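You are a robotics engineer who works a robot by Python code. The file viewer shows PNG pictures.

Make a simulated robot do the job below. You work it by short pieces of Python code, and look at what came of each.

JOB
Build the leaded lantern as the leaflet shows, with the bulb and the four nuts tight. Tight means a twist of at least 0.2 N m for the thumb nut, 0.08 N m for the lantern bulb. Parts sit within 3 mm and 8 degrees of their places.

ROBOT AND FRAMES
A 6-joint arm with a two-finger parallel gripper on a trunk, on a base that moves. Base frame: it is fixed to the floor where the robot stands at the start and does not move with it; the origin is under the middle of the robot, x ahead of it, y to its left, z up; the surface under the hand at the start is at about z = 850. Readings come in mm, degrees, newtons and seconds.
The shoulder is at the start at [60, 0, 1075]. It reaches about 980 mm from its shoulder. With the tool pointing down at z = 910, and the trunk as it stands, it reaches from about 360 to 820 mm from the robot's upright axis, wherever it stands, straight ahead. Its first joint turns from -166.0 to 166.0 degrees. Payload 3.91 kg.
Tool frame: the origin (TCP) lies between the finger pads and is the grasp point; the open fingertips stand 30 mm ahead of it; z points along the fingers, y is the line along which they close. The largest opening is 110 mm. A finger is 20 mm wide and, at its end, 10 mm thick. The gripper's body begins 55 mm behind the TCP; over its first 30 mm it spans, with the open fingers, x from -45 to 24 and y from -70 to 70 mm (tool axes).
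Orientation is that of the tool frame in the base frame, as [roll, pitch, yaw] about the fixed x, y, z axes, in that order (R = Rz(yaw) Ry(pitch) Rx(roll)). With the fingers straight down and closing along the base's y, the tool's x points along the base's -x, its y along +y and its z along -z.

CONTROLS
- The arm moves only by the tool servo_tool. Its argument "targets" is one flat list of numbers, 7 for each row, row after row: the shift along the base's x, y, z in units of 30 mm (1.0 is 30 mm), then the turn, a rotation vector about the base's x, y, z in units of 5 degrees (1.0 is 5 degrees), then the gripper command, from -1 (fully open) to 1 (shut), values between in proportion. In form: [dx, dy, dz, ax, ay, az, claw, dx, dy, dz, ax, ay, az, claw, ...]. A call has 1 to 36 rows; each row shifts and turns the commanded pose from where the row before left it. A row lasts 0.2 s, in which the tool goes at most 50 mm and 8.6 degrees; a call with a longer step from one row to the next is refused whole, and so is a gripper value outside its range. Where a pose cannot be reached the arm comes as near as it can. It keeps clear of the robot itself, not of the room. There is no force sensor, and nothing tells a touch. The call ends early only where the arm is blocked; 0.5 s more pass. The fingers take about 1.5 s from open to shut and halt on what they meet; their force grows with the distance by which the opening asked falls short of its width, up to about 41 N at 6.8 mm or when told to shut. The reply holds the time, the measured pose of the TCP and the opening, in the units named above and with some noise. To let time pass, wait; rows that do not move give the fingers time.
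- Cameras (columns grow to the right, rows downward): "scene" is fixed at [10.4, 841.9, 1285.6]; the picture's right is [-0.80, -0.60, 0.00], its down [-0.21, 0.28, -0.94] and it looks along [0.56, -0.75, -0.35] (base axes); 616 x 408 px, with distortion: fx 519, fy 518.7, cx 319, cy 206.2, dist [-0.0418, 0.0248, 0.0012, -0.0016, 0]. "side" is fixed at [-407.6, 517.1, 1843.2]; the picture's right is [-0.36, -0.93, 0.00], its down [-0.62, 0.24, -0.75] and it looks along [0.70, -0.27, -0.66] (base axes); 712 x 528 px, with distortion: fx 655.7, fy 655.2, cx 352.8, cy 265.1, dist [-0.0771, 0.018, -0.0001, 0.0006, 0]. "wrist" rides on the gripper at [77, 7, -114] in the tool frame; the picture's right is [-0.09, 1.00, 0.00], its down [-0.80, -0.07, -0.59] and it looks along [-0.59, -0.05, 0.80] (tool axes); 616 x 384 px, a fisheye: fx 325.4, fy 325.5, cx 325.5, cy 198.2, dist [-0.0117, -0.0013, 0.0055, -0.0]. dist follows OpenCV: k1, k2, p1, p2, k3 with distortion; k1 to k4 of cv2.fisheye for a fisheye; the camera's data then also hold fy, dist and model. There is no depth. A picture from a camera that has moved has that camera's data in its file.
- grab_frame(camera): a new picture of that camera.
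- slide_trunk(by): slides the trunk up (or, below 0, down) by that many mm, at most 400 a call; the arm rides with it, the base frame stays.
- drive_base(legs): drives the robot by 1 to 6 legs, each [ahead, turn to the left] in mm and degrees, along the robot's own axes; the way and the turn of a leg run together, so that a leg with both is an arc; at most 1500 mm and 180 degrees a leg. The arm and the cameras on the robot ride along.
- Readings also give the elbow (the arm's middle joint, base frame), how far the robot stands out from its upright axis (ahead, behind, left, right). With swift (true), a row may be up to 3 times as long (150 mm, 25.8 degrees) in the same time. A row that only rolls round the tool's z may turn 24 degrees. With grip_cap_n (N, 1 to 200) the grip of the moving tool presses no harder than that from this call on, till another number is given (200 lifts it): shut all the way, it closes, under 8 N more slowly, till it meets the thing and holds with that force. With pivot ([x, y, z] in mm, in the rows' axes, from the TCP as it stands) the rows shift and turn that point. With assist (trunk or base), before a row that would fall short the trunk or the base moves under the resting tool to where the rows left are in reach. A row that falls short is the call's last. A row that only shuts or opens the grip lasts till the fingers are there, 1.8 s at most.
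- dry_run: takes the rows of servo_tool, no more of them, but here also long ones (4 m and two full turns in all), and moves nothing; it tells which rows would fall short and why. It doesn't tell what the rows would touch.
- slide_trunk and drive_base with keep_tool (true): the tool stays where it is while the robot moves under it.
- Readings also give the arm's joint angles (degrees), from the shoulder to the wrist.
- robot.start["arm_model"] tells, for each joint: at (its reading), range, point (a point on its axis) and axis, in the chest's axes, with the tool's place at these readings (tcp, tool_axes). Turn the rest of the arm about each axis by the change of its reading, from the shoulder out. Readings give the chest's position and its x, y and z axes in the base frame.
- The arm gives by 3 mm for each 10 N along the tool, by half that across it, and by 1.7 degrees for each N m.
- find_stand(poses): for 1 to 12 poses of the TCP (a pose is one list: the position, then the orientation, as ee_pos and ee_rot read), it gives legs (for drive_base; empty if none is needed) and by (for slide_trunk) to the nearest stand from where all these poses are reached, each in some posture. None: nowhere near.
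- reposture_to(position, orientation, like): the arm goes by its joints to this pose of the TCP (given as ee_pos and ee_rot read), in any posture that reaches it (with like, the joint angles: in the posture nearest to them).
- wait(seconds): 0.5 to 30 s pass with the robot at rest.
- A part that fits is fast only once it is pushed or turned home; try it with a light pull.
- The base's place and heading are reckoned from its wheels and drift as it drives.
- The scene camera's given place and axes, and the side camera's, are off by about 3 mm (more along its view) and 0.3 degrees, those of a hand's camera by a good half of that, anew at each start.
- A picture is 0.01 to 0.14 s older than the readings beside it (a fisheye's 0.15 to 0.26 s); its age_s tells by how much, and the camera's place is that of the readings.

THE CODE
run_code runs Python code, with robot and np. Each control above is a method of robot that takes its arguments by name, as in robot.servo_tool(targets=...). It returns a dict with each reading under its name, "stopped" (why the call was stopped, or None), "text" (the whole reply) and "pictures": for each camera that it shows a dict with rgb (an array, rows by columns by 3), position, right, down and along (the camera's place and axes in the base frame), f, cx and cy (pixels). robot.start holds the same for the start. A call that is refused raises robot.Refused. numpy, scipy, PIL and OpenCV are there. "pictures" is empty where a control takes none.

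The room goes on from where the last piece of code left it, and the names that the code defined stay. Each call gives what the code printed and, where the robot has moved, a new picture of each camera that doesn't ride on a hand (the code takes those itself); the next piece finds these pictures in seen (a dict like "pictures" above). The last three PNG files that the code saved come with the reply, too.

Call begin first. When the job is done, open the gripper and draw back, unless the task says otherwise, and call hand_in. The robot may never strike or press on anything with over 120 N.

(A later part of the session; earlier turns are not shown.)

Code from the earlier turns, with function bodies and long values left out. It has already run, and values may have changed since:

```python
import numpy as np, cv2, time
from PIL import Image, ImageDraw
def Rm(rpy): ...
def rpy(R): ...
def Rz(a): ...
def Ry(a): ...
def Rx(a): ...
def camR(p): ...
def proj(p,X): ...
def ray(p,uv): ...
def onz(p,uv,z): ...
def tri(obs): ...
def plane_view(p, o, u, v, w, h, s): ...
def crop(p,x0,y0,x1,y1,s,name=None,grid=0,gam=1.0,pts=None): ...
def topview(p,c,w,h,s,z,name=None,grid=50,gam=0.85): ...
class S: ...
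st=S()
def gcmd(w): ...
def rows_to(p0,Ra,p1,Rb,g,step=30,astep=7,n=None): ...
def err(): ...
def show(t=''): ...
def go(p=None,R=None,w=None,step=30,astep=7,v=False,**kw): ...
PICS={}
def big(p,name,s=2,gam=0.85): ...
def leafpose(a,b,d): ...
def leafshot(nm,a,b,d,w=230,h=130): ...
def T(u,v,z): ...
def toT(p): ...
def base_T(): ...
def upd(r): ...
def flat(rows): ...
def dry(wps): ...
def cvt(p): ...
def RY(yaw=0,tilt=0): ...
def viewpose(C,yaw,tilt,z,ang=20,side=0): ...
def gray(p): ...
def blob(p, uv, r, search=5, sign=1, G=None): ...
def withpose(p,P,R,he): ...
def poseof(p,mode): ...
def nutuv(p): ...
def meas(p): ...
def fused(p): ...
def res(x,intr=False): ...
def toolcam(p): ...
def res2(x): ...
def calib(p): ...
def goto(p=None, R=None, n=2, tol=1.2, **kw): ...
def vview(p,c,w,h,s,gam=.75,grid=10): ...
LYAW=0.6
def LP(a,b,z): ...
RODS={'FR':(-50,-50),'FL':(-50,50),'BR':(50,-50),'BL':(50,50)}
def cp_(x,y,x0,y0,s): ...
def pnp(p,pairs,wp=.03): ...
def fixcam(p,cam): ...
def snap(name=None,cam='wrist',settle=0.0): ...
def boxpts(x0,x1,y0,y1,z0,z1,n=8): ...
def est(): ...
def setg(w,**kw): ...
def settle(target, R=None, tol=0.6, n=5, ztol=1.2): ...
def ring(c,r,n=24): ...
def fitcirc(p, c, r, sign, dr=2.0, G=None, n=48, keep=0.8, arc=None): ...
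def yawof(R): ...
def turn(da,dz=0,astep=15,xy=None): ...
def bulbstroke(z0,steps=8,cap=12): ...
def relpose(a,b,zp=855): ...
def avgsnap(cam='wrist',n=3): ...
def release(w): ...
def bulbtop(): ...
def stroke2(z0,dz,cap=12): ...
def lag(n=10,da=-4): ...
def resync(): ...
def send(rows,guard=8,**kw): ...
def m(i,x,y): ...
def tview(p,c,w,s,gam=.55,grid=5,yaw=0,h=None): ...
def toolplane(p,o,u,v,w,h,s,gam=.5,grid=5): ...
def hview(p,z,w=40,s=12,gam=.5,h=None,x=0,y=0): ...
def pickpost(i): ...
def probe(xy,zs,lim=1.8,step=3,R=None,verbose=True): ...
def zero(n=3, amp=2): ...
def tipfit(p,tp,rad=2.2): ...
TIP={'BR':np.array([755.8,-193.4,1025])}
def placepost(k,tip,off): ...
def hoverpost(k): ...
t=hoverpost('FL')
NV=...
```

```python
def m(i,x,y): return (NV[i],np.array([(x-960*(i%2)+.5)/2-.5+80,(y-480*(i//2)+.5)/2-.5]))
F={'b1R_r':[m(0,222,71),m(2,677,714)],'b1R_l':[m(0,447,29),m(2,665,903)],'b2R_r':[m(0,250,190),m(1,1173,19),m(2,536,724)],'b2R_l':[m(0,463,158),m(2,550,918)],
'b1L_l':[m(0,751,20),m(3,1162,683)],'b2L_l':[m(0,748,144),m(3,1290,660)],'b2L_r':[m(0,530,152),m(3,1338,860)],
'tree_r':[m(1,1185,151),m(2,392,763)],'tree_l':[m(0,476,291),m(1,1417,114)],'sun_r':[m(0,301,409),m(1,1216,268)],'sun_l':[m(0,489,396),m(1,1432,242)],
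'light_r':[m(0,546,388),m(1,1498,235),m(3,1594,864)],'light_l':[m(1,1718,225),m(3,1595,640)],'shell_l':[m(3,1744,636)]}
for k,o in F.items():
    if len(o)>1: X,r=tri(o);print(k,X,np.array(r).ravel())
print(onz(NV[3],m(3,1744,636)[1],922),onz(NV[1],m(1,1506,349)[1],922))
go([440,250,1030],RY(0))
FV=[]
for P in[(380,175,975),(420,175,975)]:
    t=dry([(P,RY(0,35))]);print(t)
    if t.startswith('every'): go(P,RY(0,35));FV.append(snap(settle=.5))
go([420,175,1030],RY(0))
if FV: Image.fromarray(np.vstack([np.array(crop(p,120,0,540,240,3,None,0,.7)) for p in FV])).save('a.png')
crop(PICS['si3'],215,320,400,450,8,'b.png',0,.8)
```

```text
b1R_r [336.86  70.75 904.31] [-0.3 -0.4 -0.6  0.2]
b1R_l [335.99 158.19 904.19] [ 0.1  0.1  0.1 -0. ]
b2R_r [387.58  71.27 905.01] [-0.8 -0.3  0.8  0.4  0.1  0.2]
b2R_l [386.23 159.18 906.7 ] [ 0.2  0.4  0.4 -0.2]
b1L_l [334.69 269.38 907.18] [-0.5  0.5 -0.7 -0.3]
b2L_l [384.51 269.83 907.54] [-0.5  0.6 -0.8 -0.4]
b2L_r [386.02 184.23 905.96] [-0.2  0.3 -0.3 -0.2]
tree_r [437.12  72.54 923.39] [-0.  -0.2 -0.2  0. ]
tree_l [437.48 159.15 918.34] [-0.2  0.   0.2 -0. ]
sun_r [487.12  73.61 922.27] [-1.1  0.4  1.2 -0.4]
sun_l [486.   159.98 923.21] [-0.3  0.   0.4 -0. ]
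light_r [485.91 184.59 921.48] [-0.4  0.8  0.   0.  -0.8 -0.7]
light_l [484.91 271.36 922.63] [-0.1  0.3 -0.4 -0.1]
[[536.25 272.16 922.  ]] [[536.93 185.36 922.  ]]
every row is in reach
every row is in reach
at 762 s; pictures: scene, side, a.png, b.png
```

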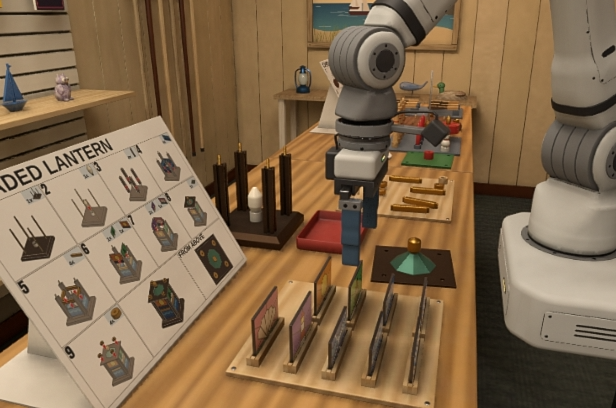

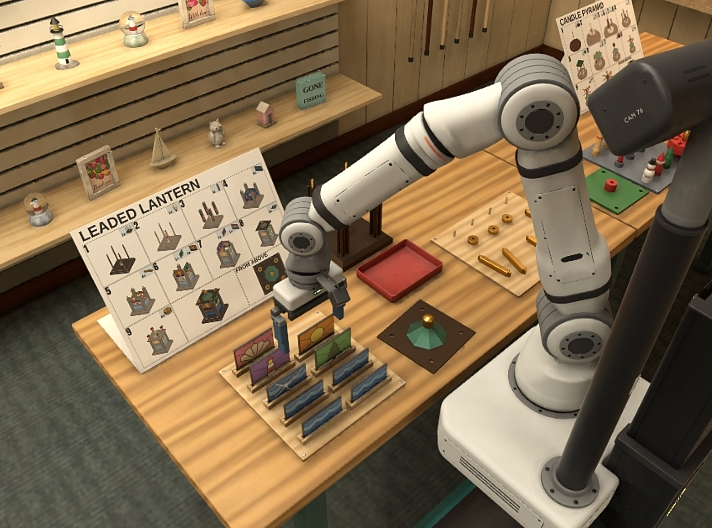

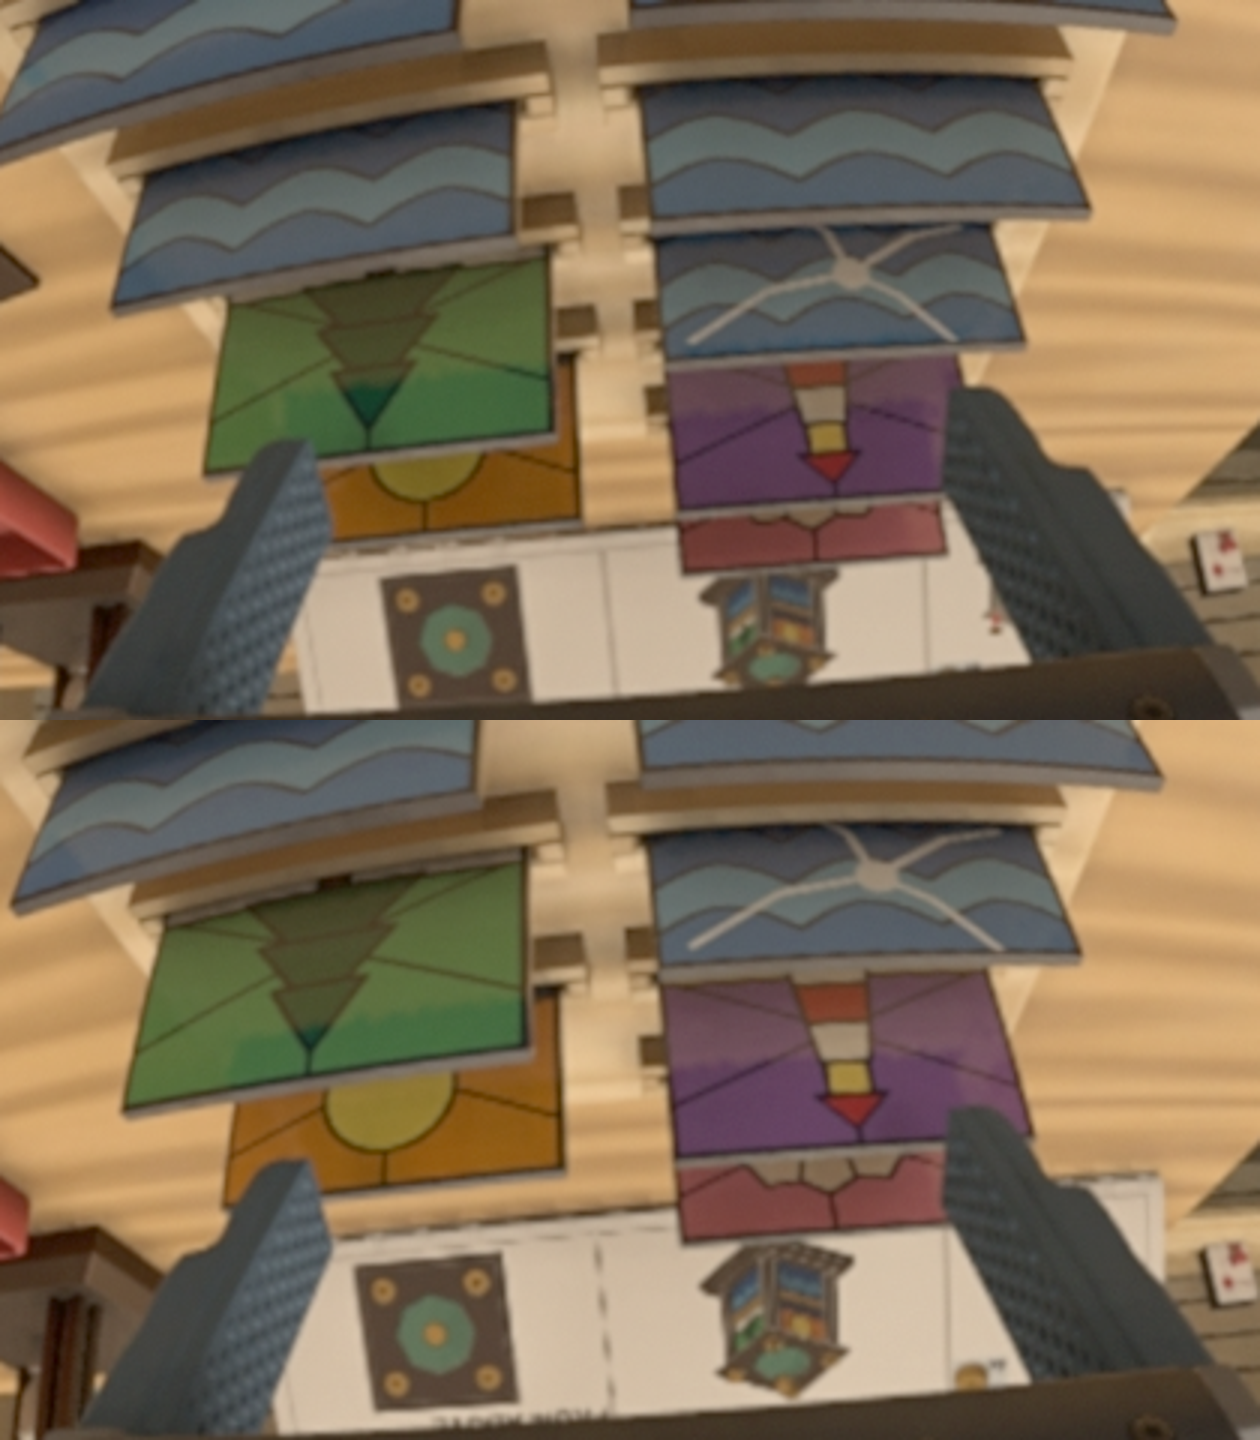

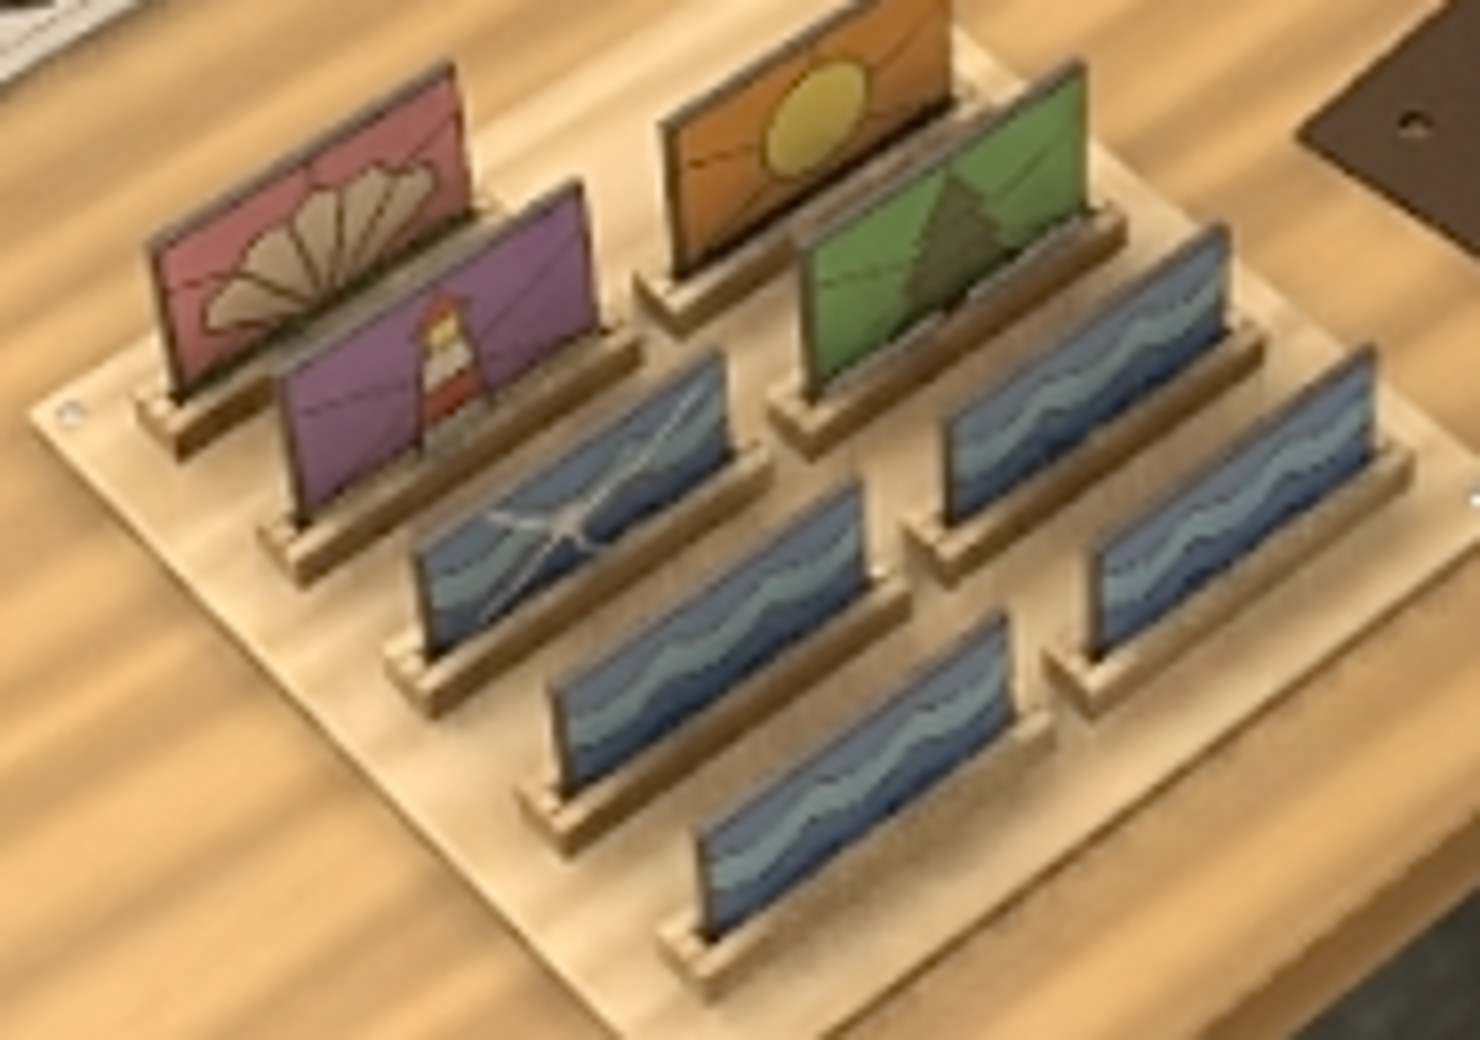

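```python
LCEN=np.array([705.4,-144.45]);LYAW=.73
PANE={'b1R':[336.4,114.5,906],'b2R':[386.9,115.2,906],'b1L':[335.3,226.2,906],'b2L':[385.3,227,906],'tree':[437.1,115.8,922],'sun':[486.6,116.8,922],'light':[485.4,228,922],'shell':[536.6,228.8,922]}
c=np.array(PANE['b2R'])
V2=[]
for P,yaw in[(c+[40,0,70],0),(c+[-10,0,70],0),(c+[0,10,60],90),(c+[0,-10,60],-90)]:
    if yaw==-90: go(R=RY(0))
    goto(P,RY(yaw+.7));V2.append(avgsnap(n=2))
Image.fromarray(np.vstack([tview(p,c,110,14,.7,5,.7,h=20) for p in V2])).save('a.png')
```

```text
at 777 s; pictures: scene, side, a.png
```

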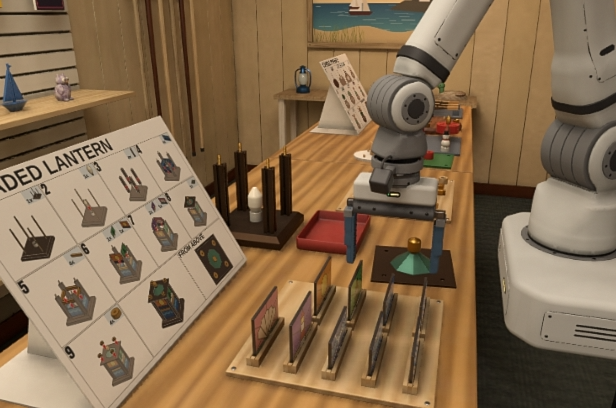

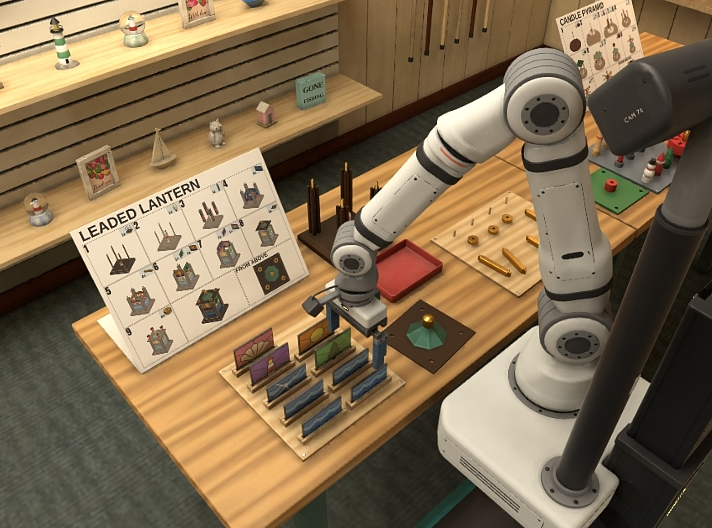

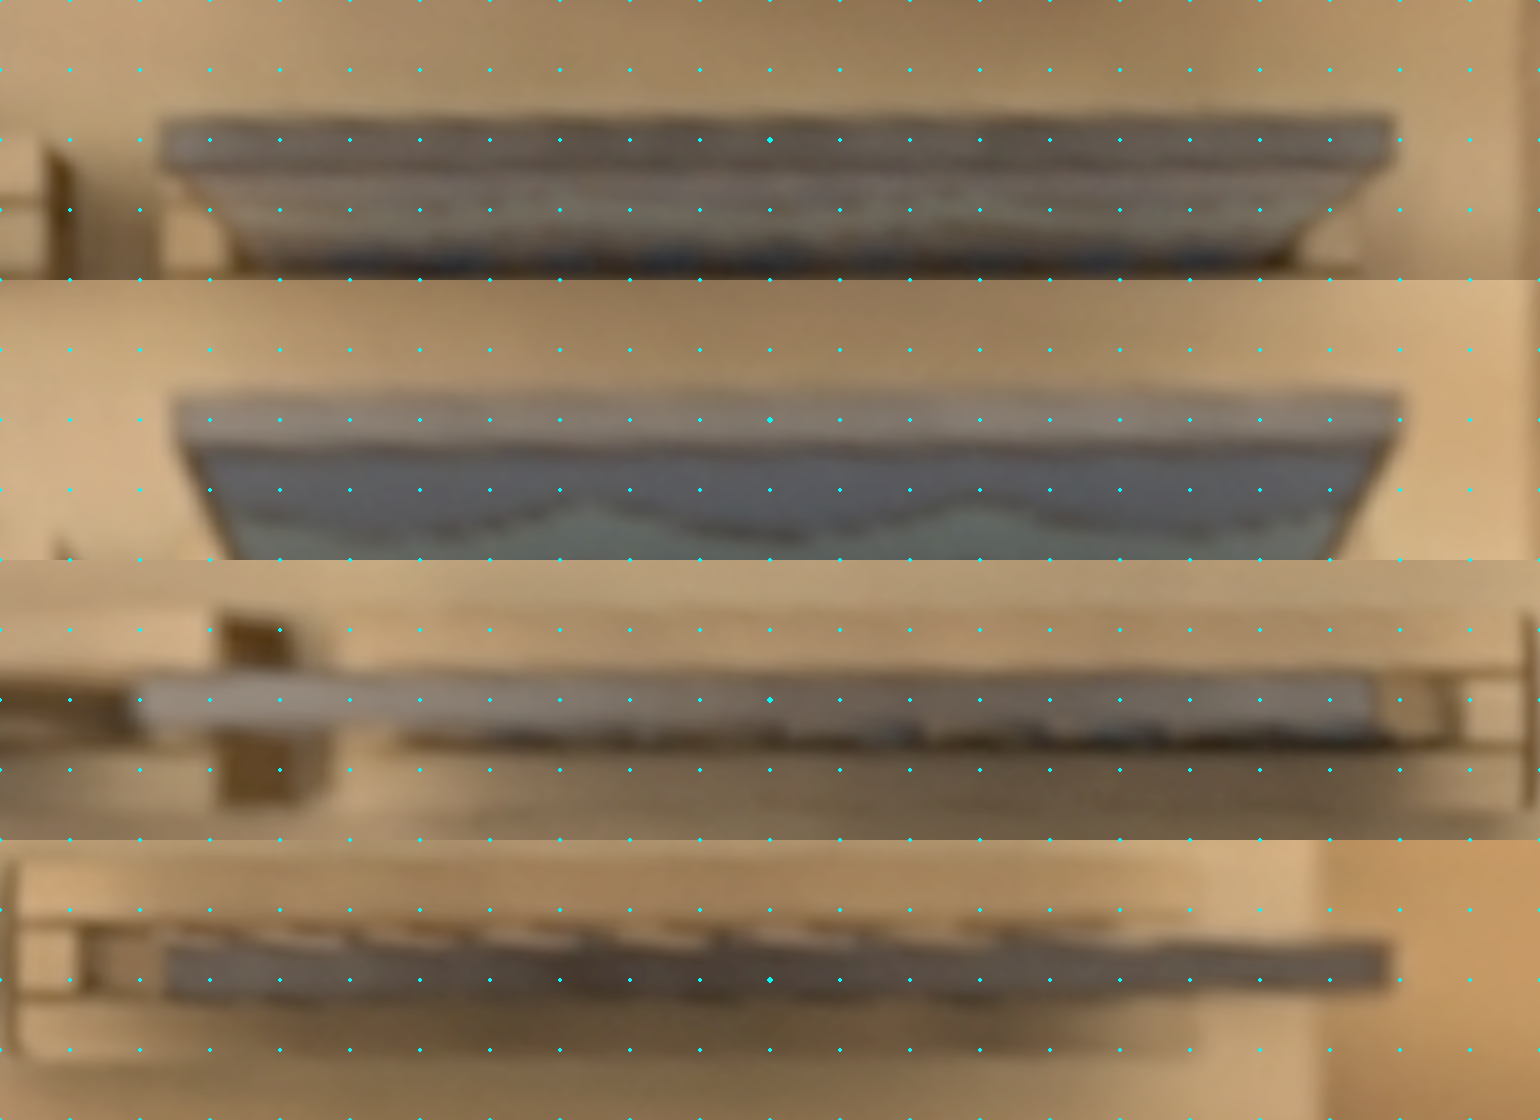

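```python
def goyaw(P,yaw,**kw):
    y0=yawof(st.cR)
    if abs(yaw-y0)>170: go((st.cp+np.array(P))/2,RY((yaw+y0)/2),**kw)
    return goto(P,RY(yaw),**kw)
def pickpane(k,yaw,off=10.5,depth=18):
    c=np.array(PANE[k],float);R=RY(yaw+.7);P=c+R[:,0]*off
    go([st.cp[0],st.cp[1],max(st.cp[2],990)]);goyaw([P[0],P[1],990],yaw+.7,w=26,step=40,grip_cap_n=200)
    h=settle([P[0],P[1],c[2]+45],tol=.9);h=avgsnap(n=2)
    z=c[2]+30-depth;go([P[0],P[1],z],step=10);a=settle([P[0],P[1],z],tol=.7);a=avgsnap(n=2)
    setg(0,grip_cap_n=30);b=avgsnap(n=2);print('grip',b['P'],st.w)
    go(st.cp+[0,0,22],step=4);go(st.cp+[0,0,60],step=15);d=avgsnap(n=2);print('lift',d['P']-st.cp,st.w)
    zt=b['P'][2]-c[2];H=c[2]-857.8
    top=tview(h,c,110,12,.7,5,.7,h=20)
    rows=[np.hstack([hview(p,z_,18,12,.6,h=30,x=43.7-off) for p in(a,b,d) for z_ in(zt,zt+H)])]
    rows[0]=np.pad(rows[0],((0,0),(0,top.shape[1]-rows[0].shape[1]),(0,0)))
    Image.fromarray(np.vstack([top]+rows)).save('a.png');return h,a,b,d,zt,H
PANE['b2R']=[386.9,115.0,906.5]
G=pickpane('b2R',90);crop(G[3],230,0,430,240,4,'b.png',0,.7);print(G[4:])
```

```text
grip [387.08 104.27 917.98] 3.0
lift [-0.55 -0.35  0.41] 3.0
(np.float64(11.482821597884367), np.float64(48.700000000000045))
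at 797 s; pictures: scene, side, a.png, b.png
```

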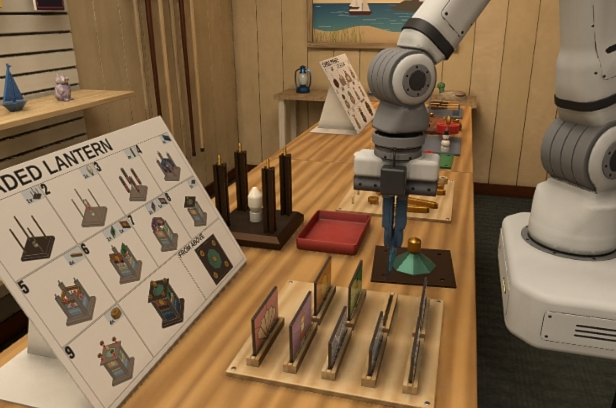

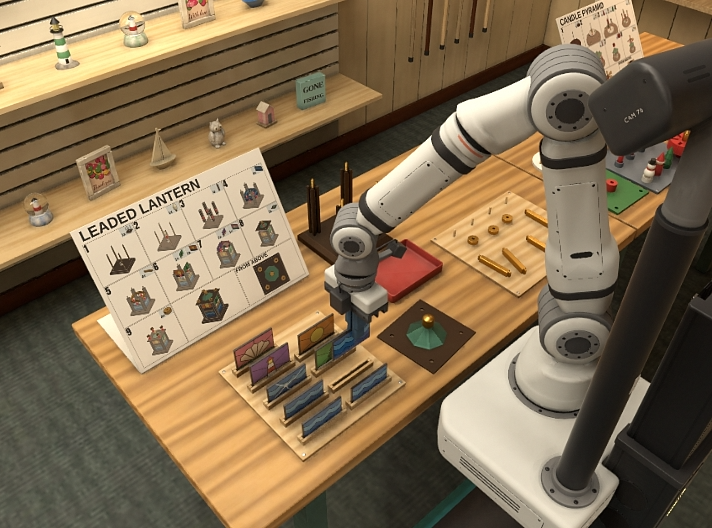

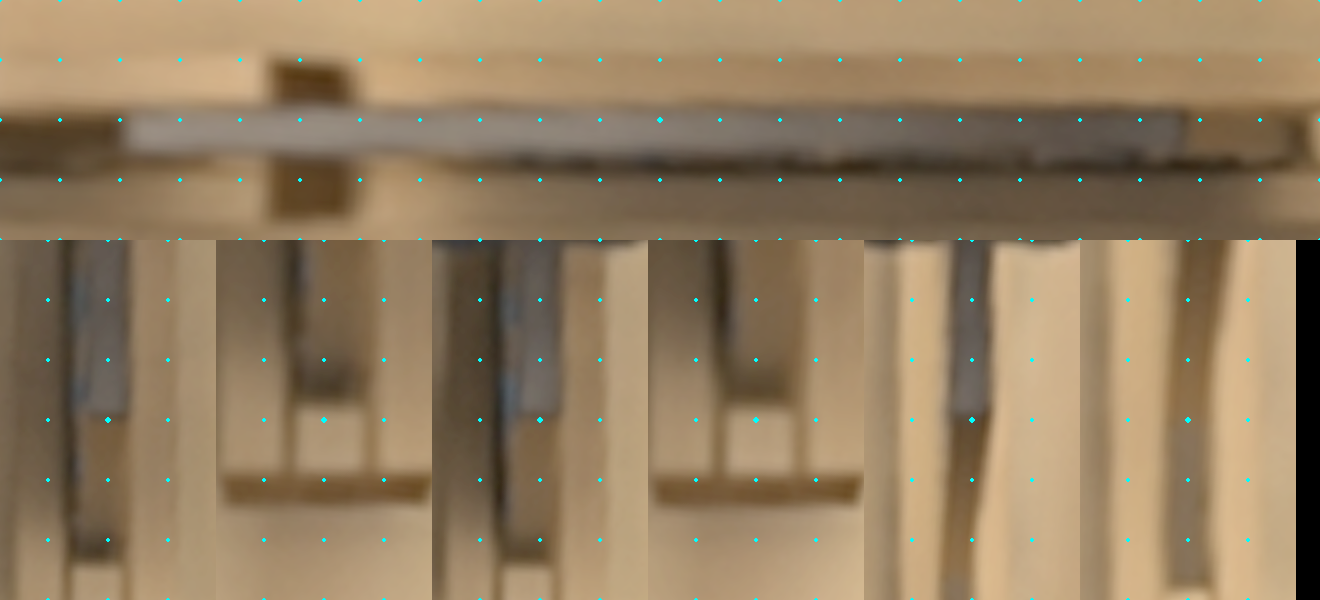

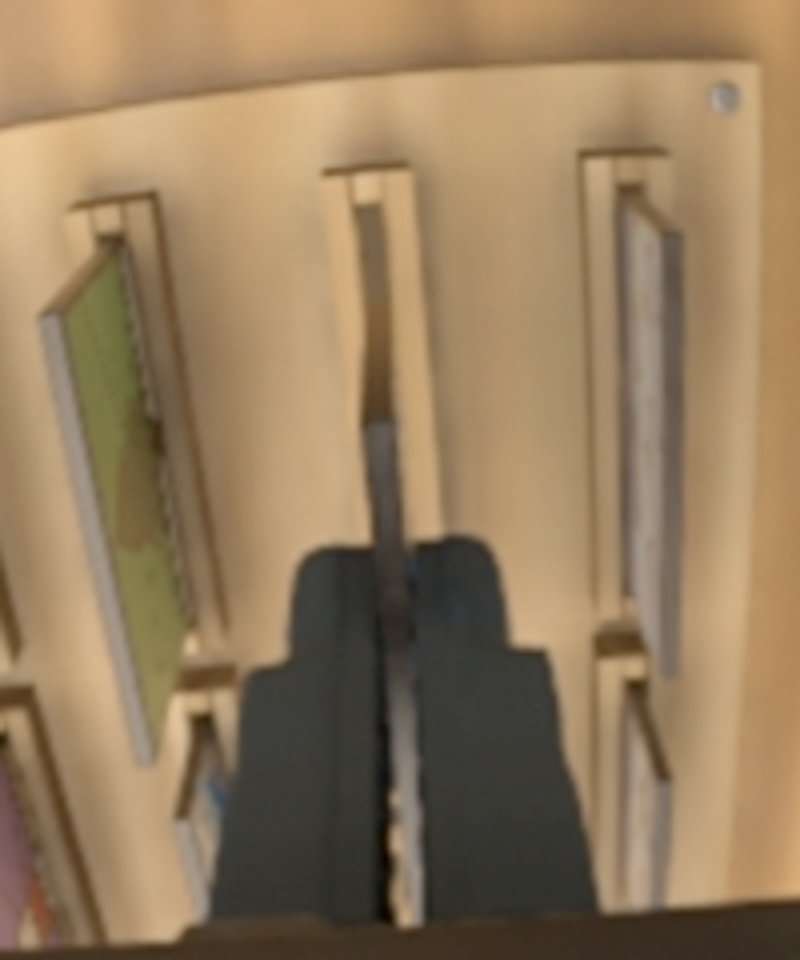

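```python
SIDE={'front':(-50,0),'back':(50,0),'right':(0,-50),'left':(0,50)}
def sidepose(side,yaw,xc,yc=0):
    R=RY(yaw+LYAW);c=LP(*SIDE[side],0);return (c-R@np.array([xc,yc,0]))[:2],R
def hoverpane(side,yaw,xc,zb,half=43.8):
    xy,R=sidepose(side,yaw,xc);zs=1025+zb+18
    go([st.cp[0],st.cp[1],zs],step=30);goyaw([*xy,zs],yaw+LYAW,step=35)
    go([*xy,1006.5+zb+4],step=8);print(zero(4));p=avgsnap(n=2);print('hover',p['P'][:2]-xy,p['P'][2])
    c=LP(*SIDE[side],1006.5);ims=[]
    for sg in(1,-1):
        pc=c+sg*50*R[:,0];X=np.array([[xc+sg*half,y,zb] for y in(-2,2)])@p['R'].T+p['P']
        im=Image.fromarray(tview(p,pc,40,16,.5,5,yaw+LYAW));ims.append(np.array(im));print(sg,(X.mean(0)-pc)@R)
    Image.fromarray(np.hstack(ims+[np.array(crop(p,260,0,420,160,4,None,0,.55))])).save('a.png')
    return xy
xy=hoverpane('front',90,-10.9,60.2)
```

```text
(array([-0.44, -1.11,  0.56]), array([ 0.07,  0.22, -0.16]))
hover [-0.05 -0.12] 1070.6005524265374
1 [-6.22 -0.08 -3.83]
-1 [ 6.18 -0.3  -4.03]
at 809 s; pictures: scene, side, a.png
```

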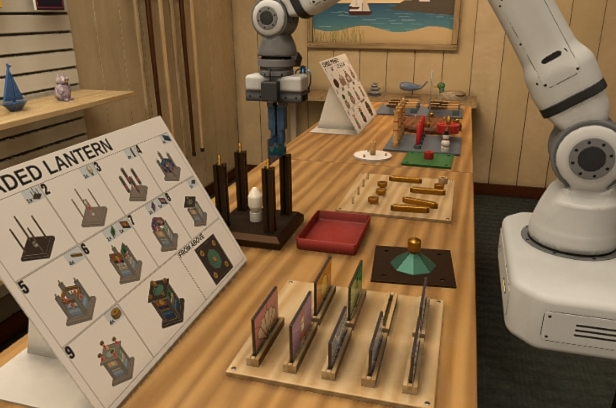

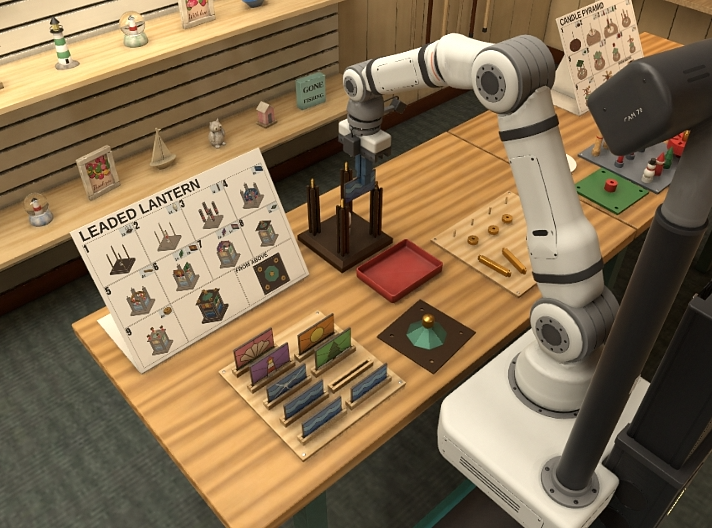

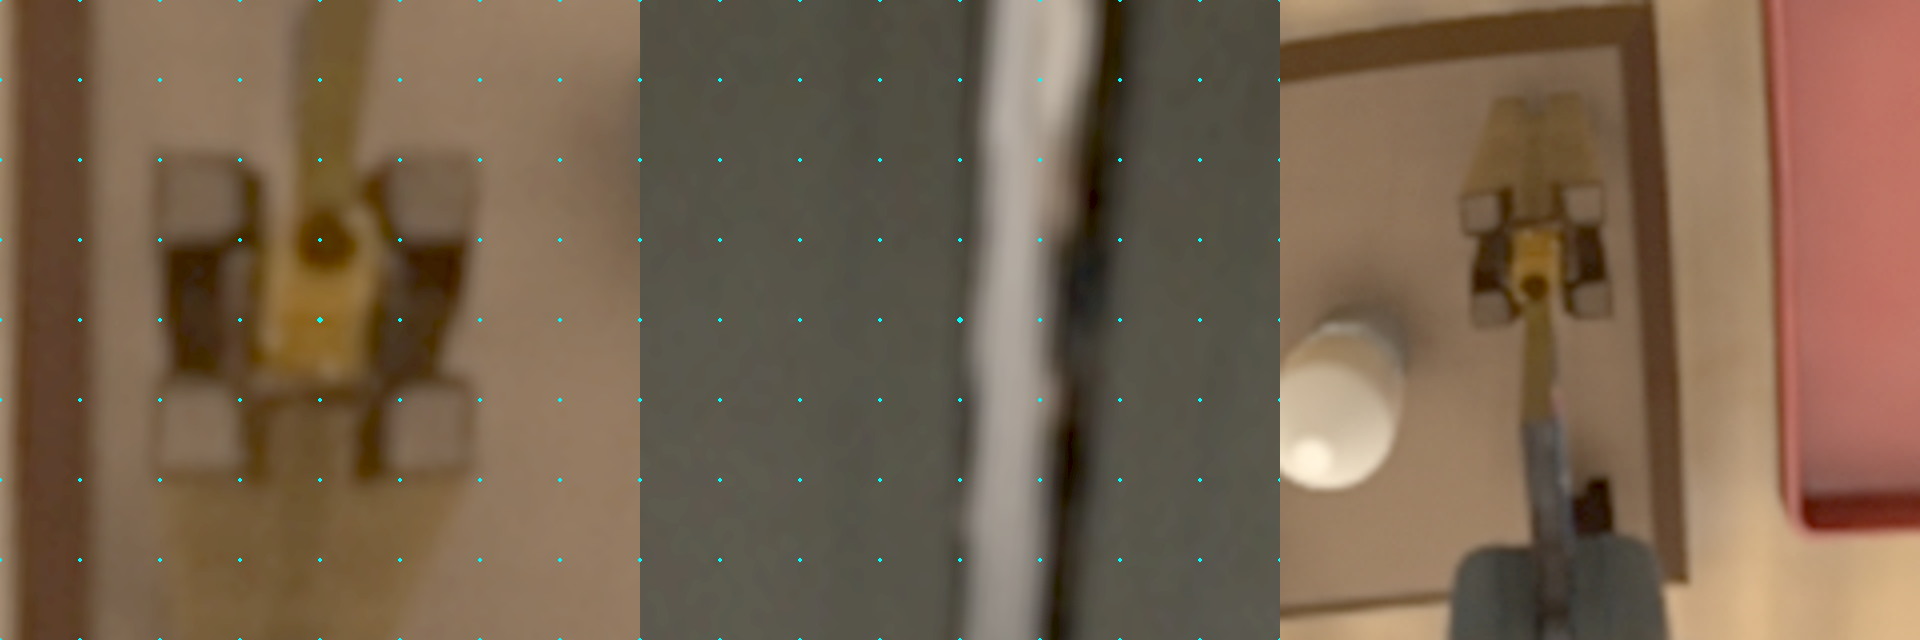

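```python
def lower(xy,zb,zend,first=True,extra=None):
    z0=1006.5+zb
    ok,p=probe(xy,[z0+1,z0-1.5,z0-4,z0-7,z0-11,z0-15],lim=2.2)
    if not ok: print('caught',p['P']);go([*xy,z0+3]);return False,p
    zs=list(np.arange(z0-24,zend+zb+6,-9))+[zend+zb+4]
    ok,p=probe(xy,zs,lim=2.5,step=4,verbose=False)
    if not ok: print('stuck',p['P'],st.cp);go(st.cp+[0,0,3]);return False,p
    ok,p=probe(xy,[zend+zb+1.5,zend+zb-.5,zend+zb-2.5,zend+zb-4.5],lim=2.4);print('bottom at',p['P'][2]-zb)
    return (not ok),p
xy=xy+[0,.2]
ok,p=lower(xy,60.2,876)
s_=snap(None,'side');s2=snap(None,'scene')
Image.fromarray(np.hstack([np.array(crop(p,240,0,420,240,3,None,0,.55)),np.array(crop(s2,205,130,315,250,6,None,0,.7))])).save('a.png')
```

```text
1067.7 [-0.66 -0.45  0.05] [ 0.12 -0.23 -0.16] 3.0
1065.2 [-1.34  0.28 -1.16] [ 0.11 -0.22 -0.16] 3.0
1062.7 [-0.94  0.04 -0.74] [ 0.14 -0.22 -0.14] 3.0
1059.7 [-0.22 -0.21 -1.27] [ 0.18 -0.21 -0.1 ] 3.0
1055.7 [-0.67 -0.33 -0.29] [ 0.14 -0.22 -0.17] 3.0
1051.7 [ 0.23  0.21 -1.2 ] [ 0.13 -0.17 -0.15] 3.0
937.7 [-1.33  0.97 -0.41] [ 0.18 -0.2  -0.1 ] 3.0
935.7 [-0.78 -0.22  0.17] [ 0.08 -0.28 -0.16] 3.0
933.7 [-0.83 -0.24  2.12] [ 0.09 -0.29 -0.16] 3.0
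931.7 [-0.81 -0.24  4.08] [ 0.09 -0.31 -0.15] 3.0
bottom at 875.5794461937776
at 838 s; pictures: scene, side, a.png
```

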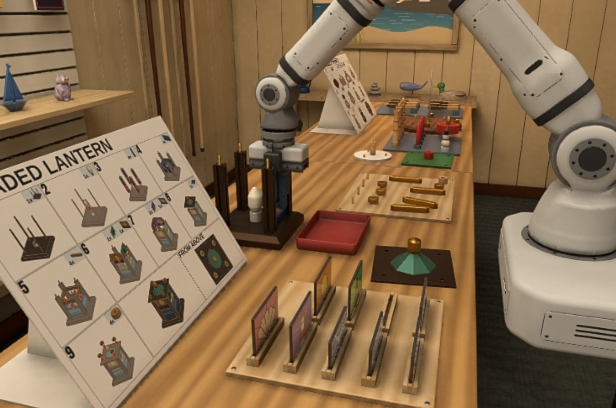

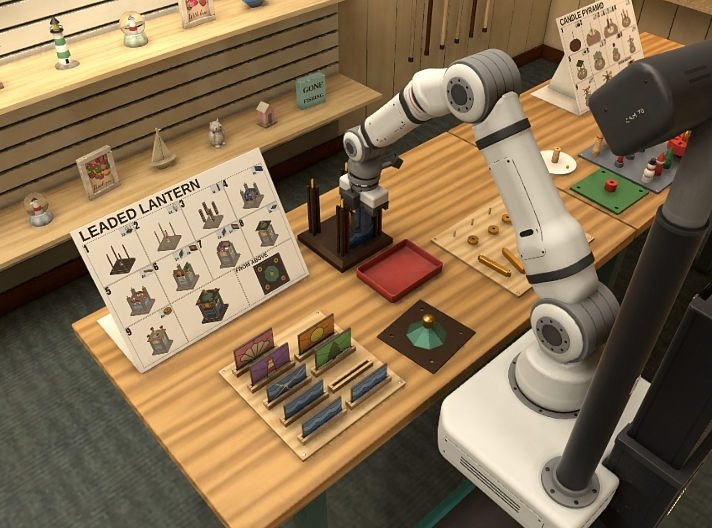

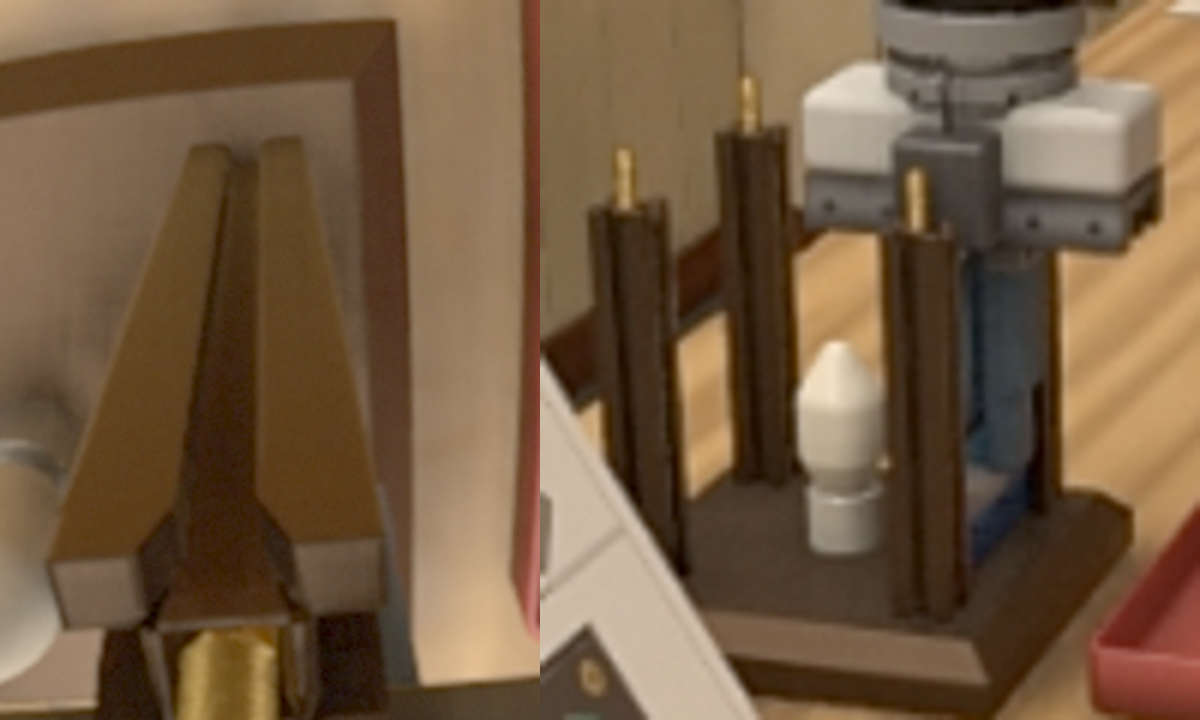

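```python
def letgo(xy,z,w=16,up=1075):
    go([*xy,z]);setg(w);go([*xy,z+25],step=6);go([*xy,up],step=15);return snap(settle=.5)
p=letgo(xy,935.3);crop(p,200,0,460,240,3,'b.png',0,.6)
go([560,0,1075],RY(0),step=40)
PANE['b1R']=[336.4,114.4,906.5]
print(dry([((336.4,125,990),RY(-90)),((336.4,125,918),RY(-90))]))
G=pickpane('b1R',-90);print(G[4:])
```

```text
every row is in reach
grip [336.5  124.96 918.56] 2.9
lift [-0.2   0.12  0.53] 2.9
(np.float64(12.056363538093251), np.float64(48.700000000000045))
at 866 s; pictures: scene, side, b.png, a.png
```

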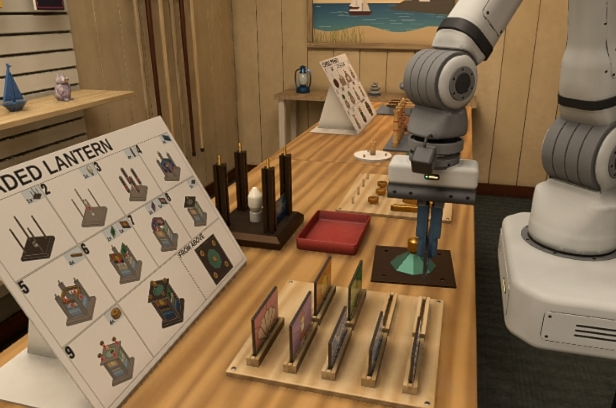

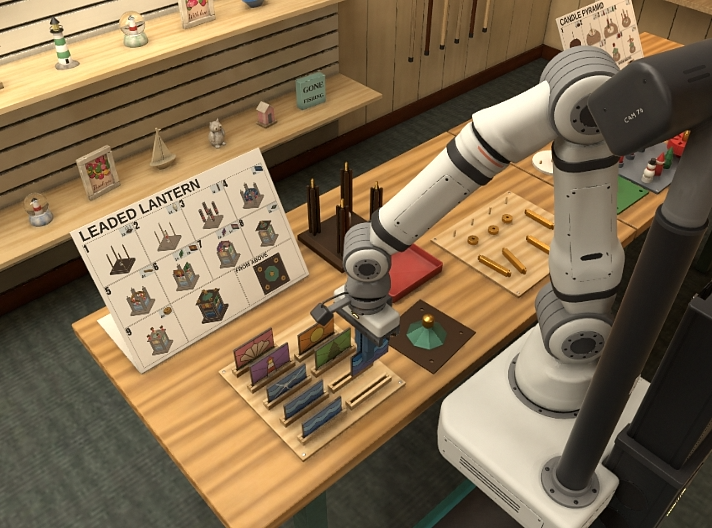

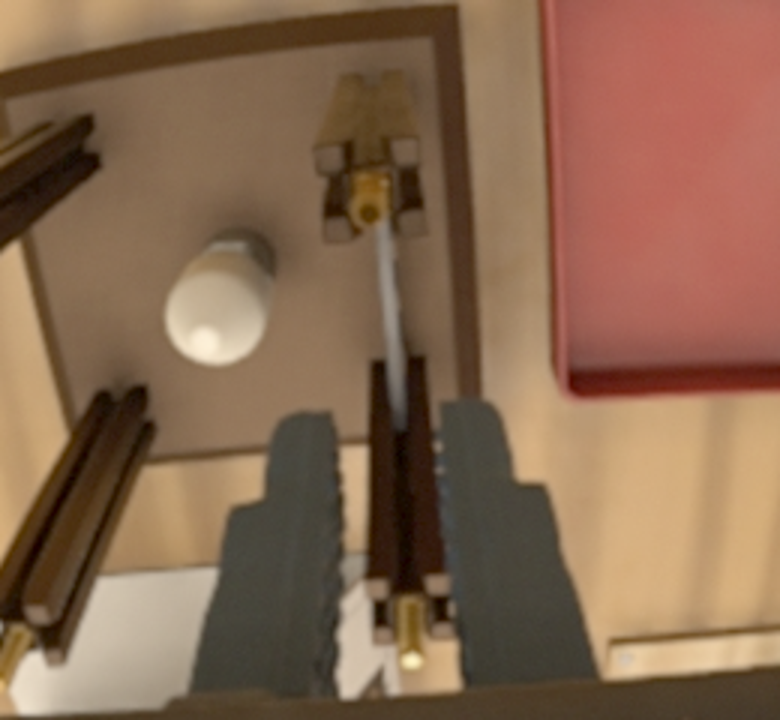

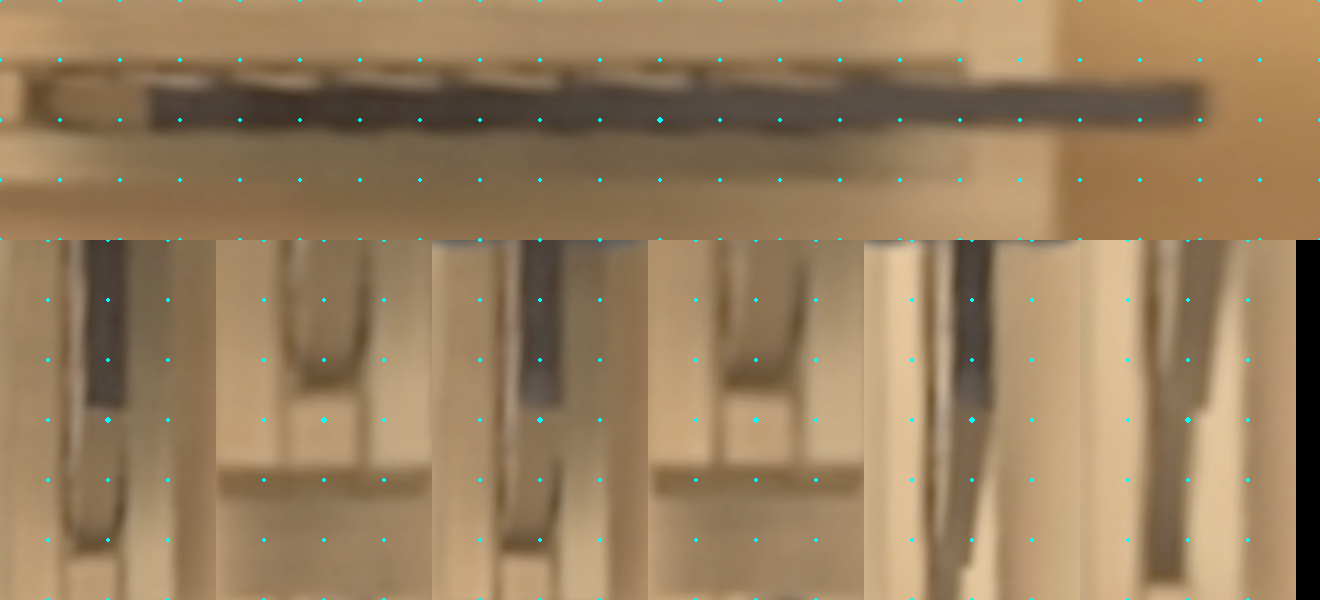

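```python
xy=hoverpane('right',0,-11.5,60.7)
```

```text
(array([0.1 , 0.32, 0.27]), array([-0.35, -0.11, -0.39]))
hover [ 0.43 -0.24] 1071.5103077921972
1 [-6.5  -0.03 -4.38]
-1 [ 5.9  -0.01 -4.2 ]
at 877 s; pictures: scene, side, a.png
```

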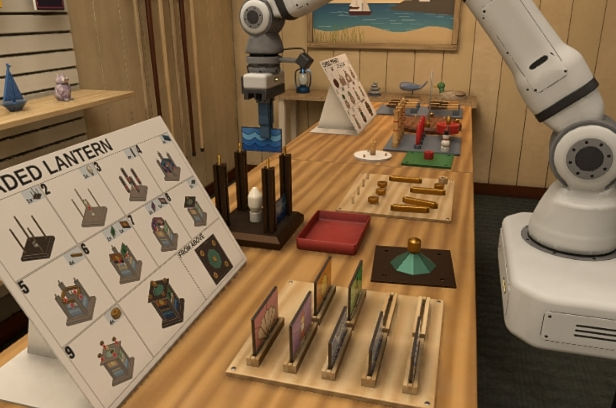

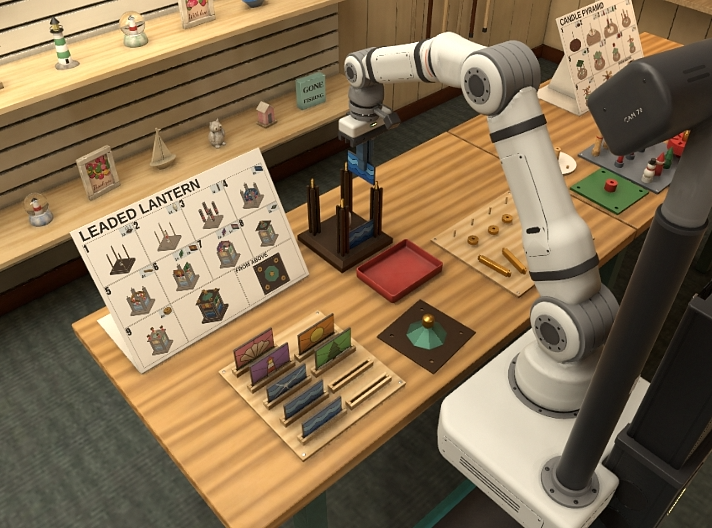

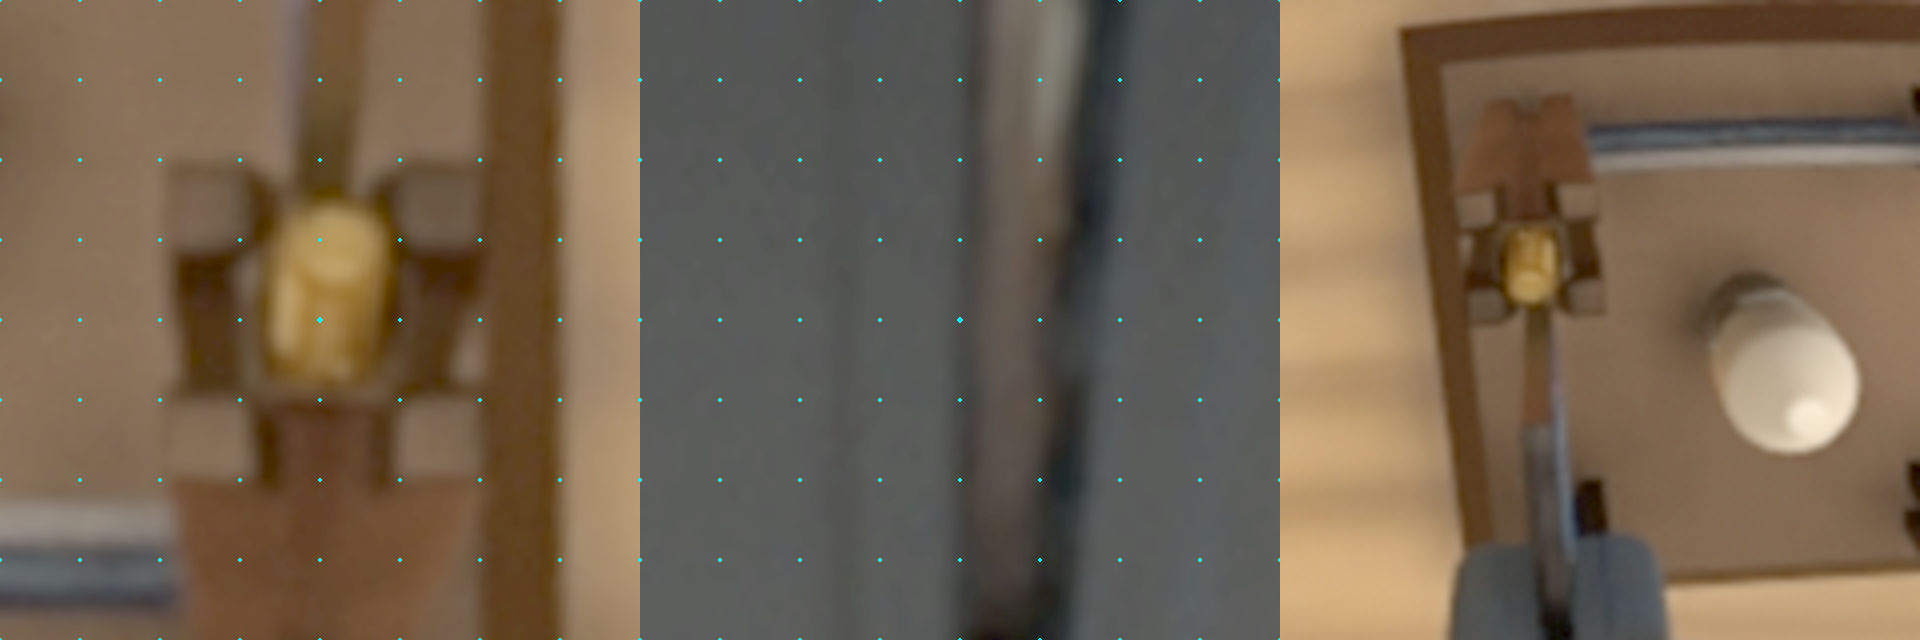

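```python
ok,p=lower(xy,60.7,876)
if ok and abs(p['P'][2]-60.7-876)<1.6:
    p=letgo(xy,935.7);crop(p,200,0,460,240,3,'b.png',0,.6)
    go([560,0,1075],RY(0),step=40)
    PANE['b2L']=[385.6,226.6,906.5];G=pickpane('b2L',90);print(G[4:])
```

```text
1068.2 [ 0.92 -0.02  0.11] [0.2  0.19 0.04] 2.9
1065.7 [ 0.32  0.05 -0.03] [0.2  0.17 0.02] 2.9
1063.2 [0.07 0.51 0.31] [0.22 0.11 0.02] 2.9
1060.2 [-0.26  0.92 -0.58] [0.21 0.11 0.13] 2.9
1056.2 [0.13 0.65 0.68] [0.25 0.08 0.11] 2.9
1052.2 [-1.12  0.61  0.03] [0.22 0.09 0.1 ] 2.9
938.2 [ 0.62 -0.34 -0.61] [0.17 0.15 0.12] 2.9
936.2 [ 0.08  0.04 -0.1 ] [0.22 0.21 0.17] 2.9
934.2 [-0.09  0.95  1.62] [0.2  0.17 0.1 ] 2.9
932.2 [-0.13  0.92  3.58] [0.14 0.16 0.1 ] 2.9
bottom at 875.0833598469117
grip [386.1  215.84 918.57] 2.9
lift [-0.35  0.18  0.87] 2.9
(np.float64(12.07321709903863), np.float64(48.700000000000045))
at 930 s; pictures: scene, side, b.png, a.png
```

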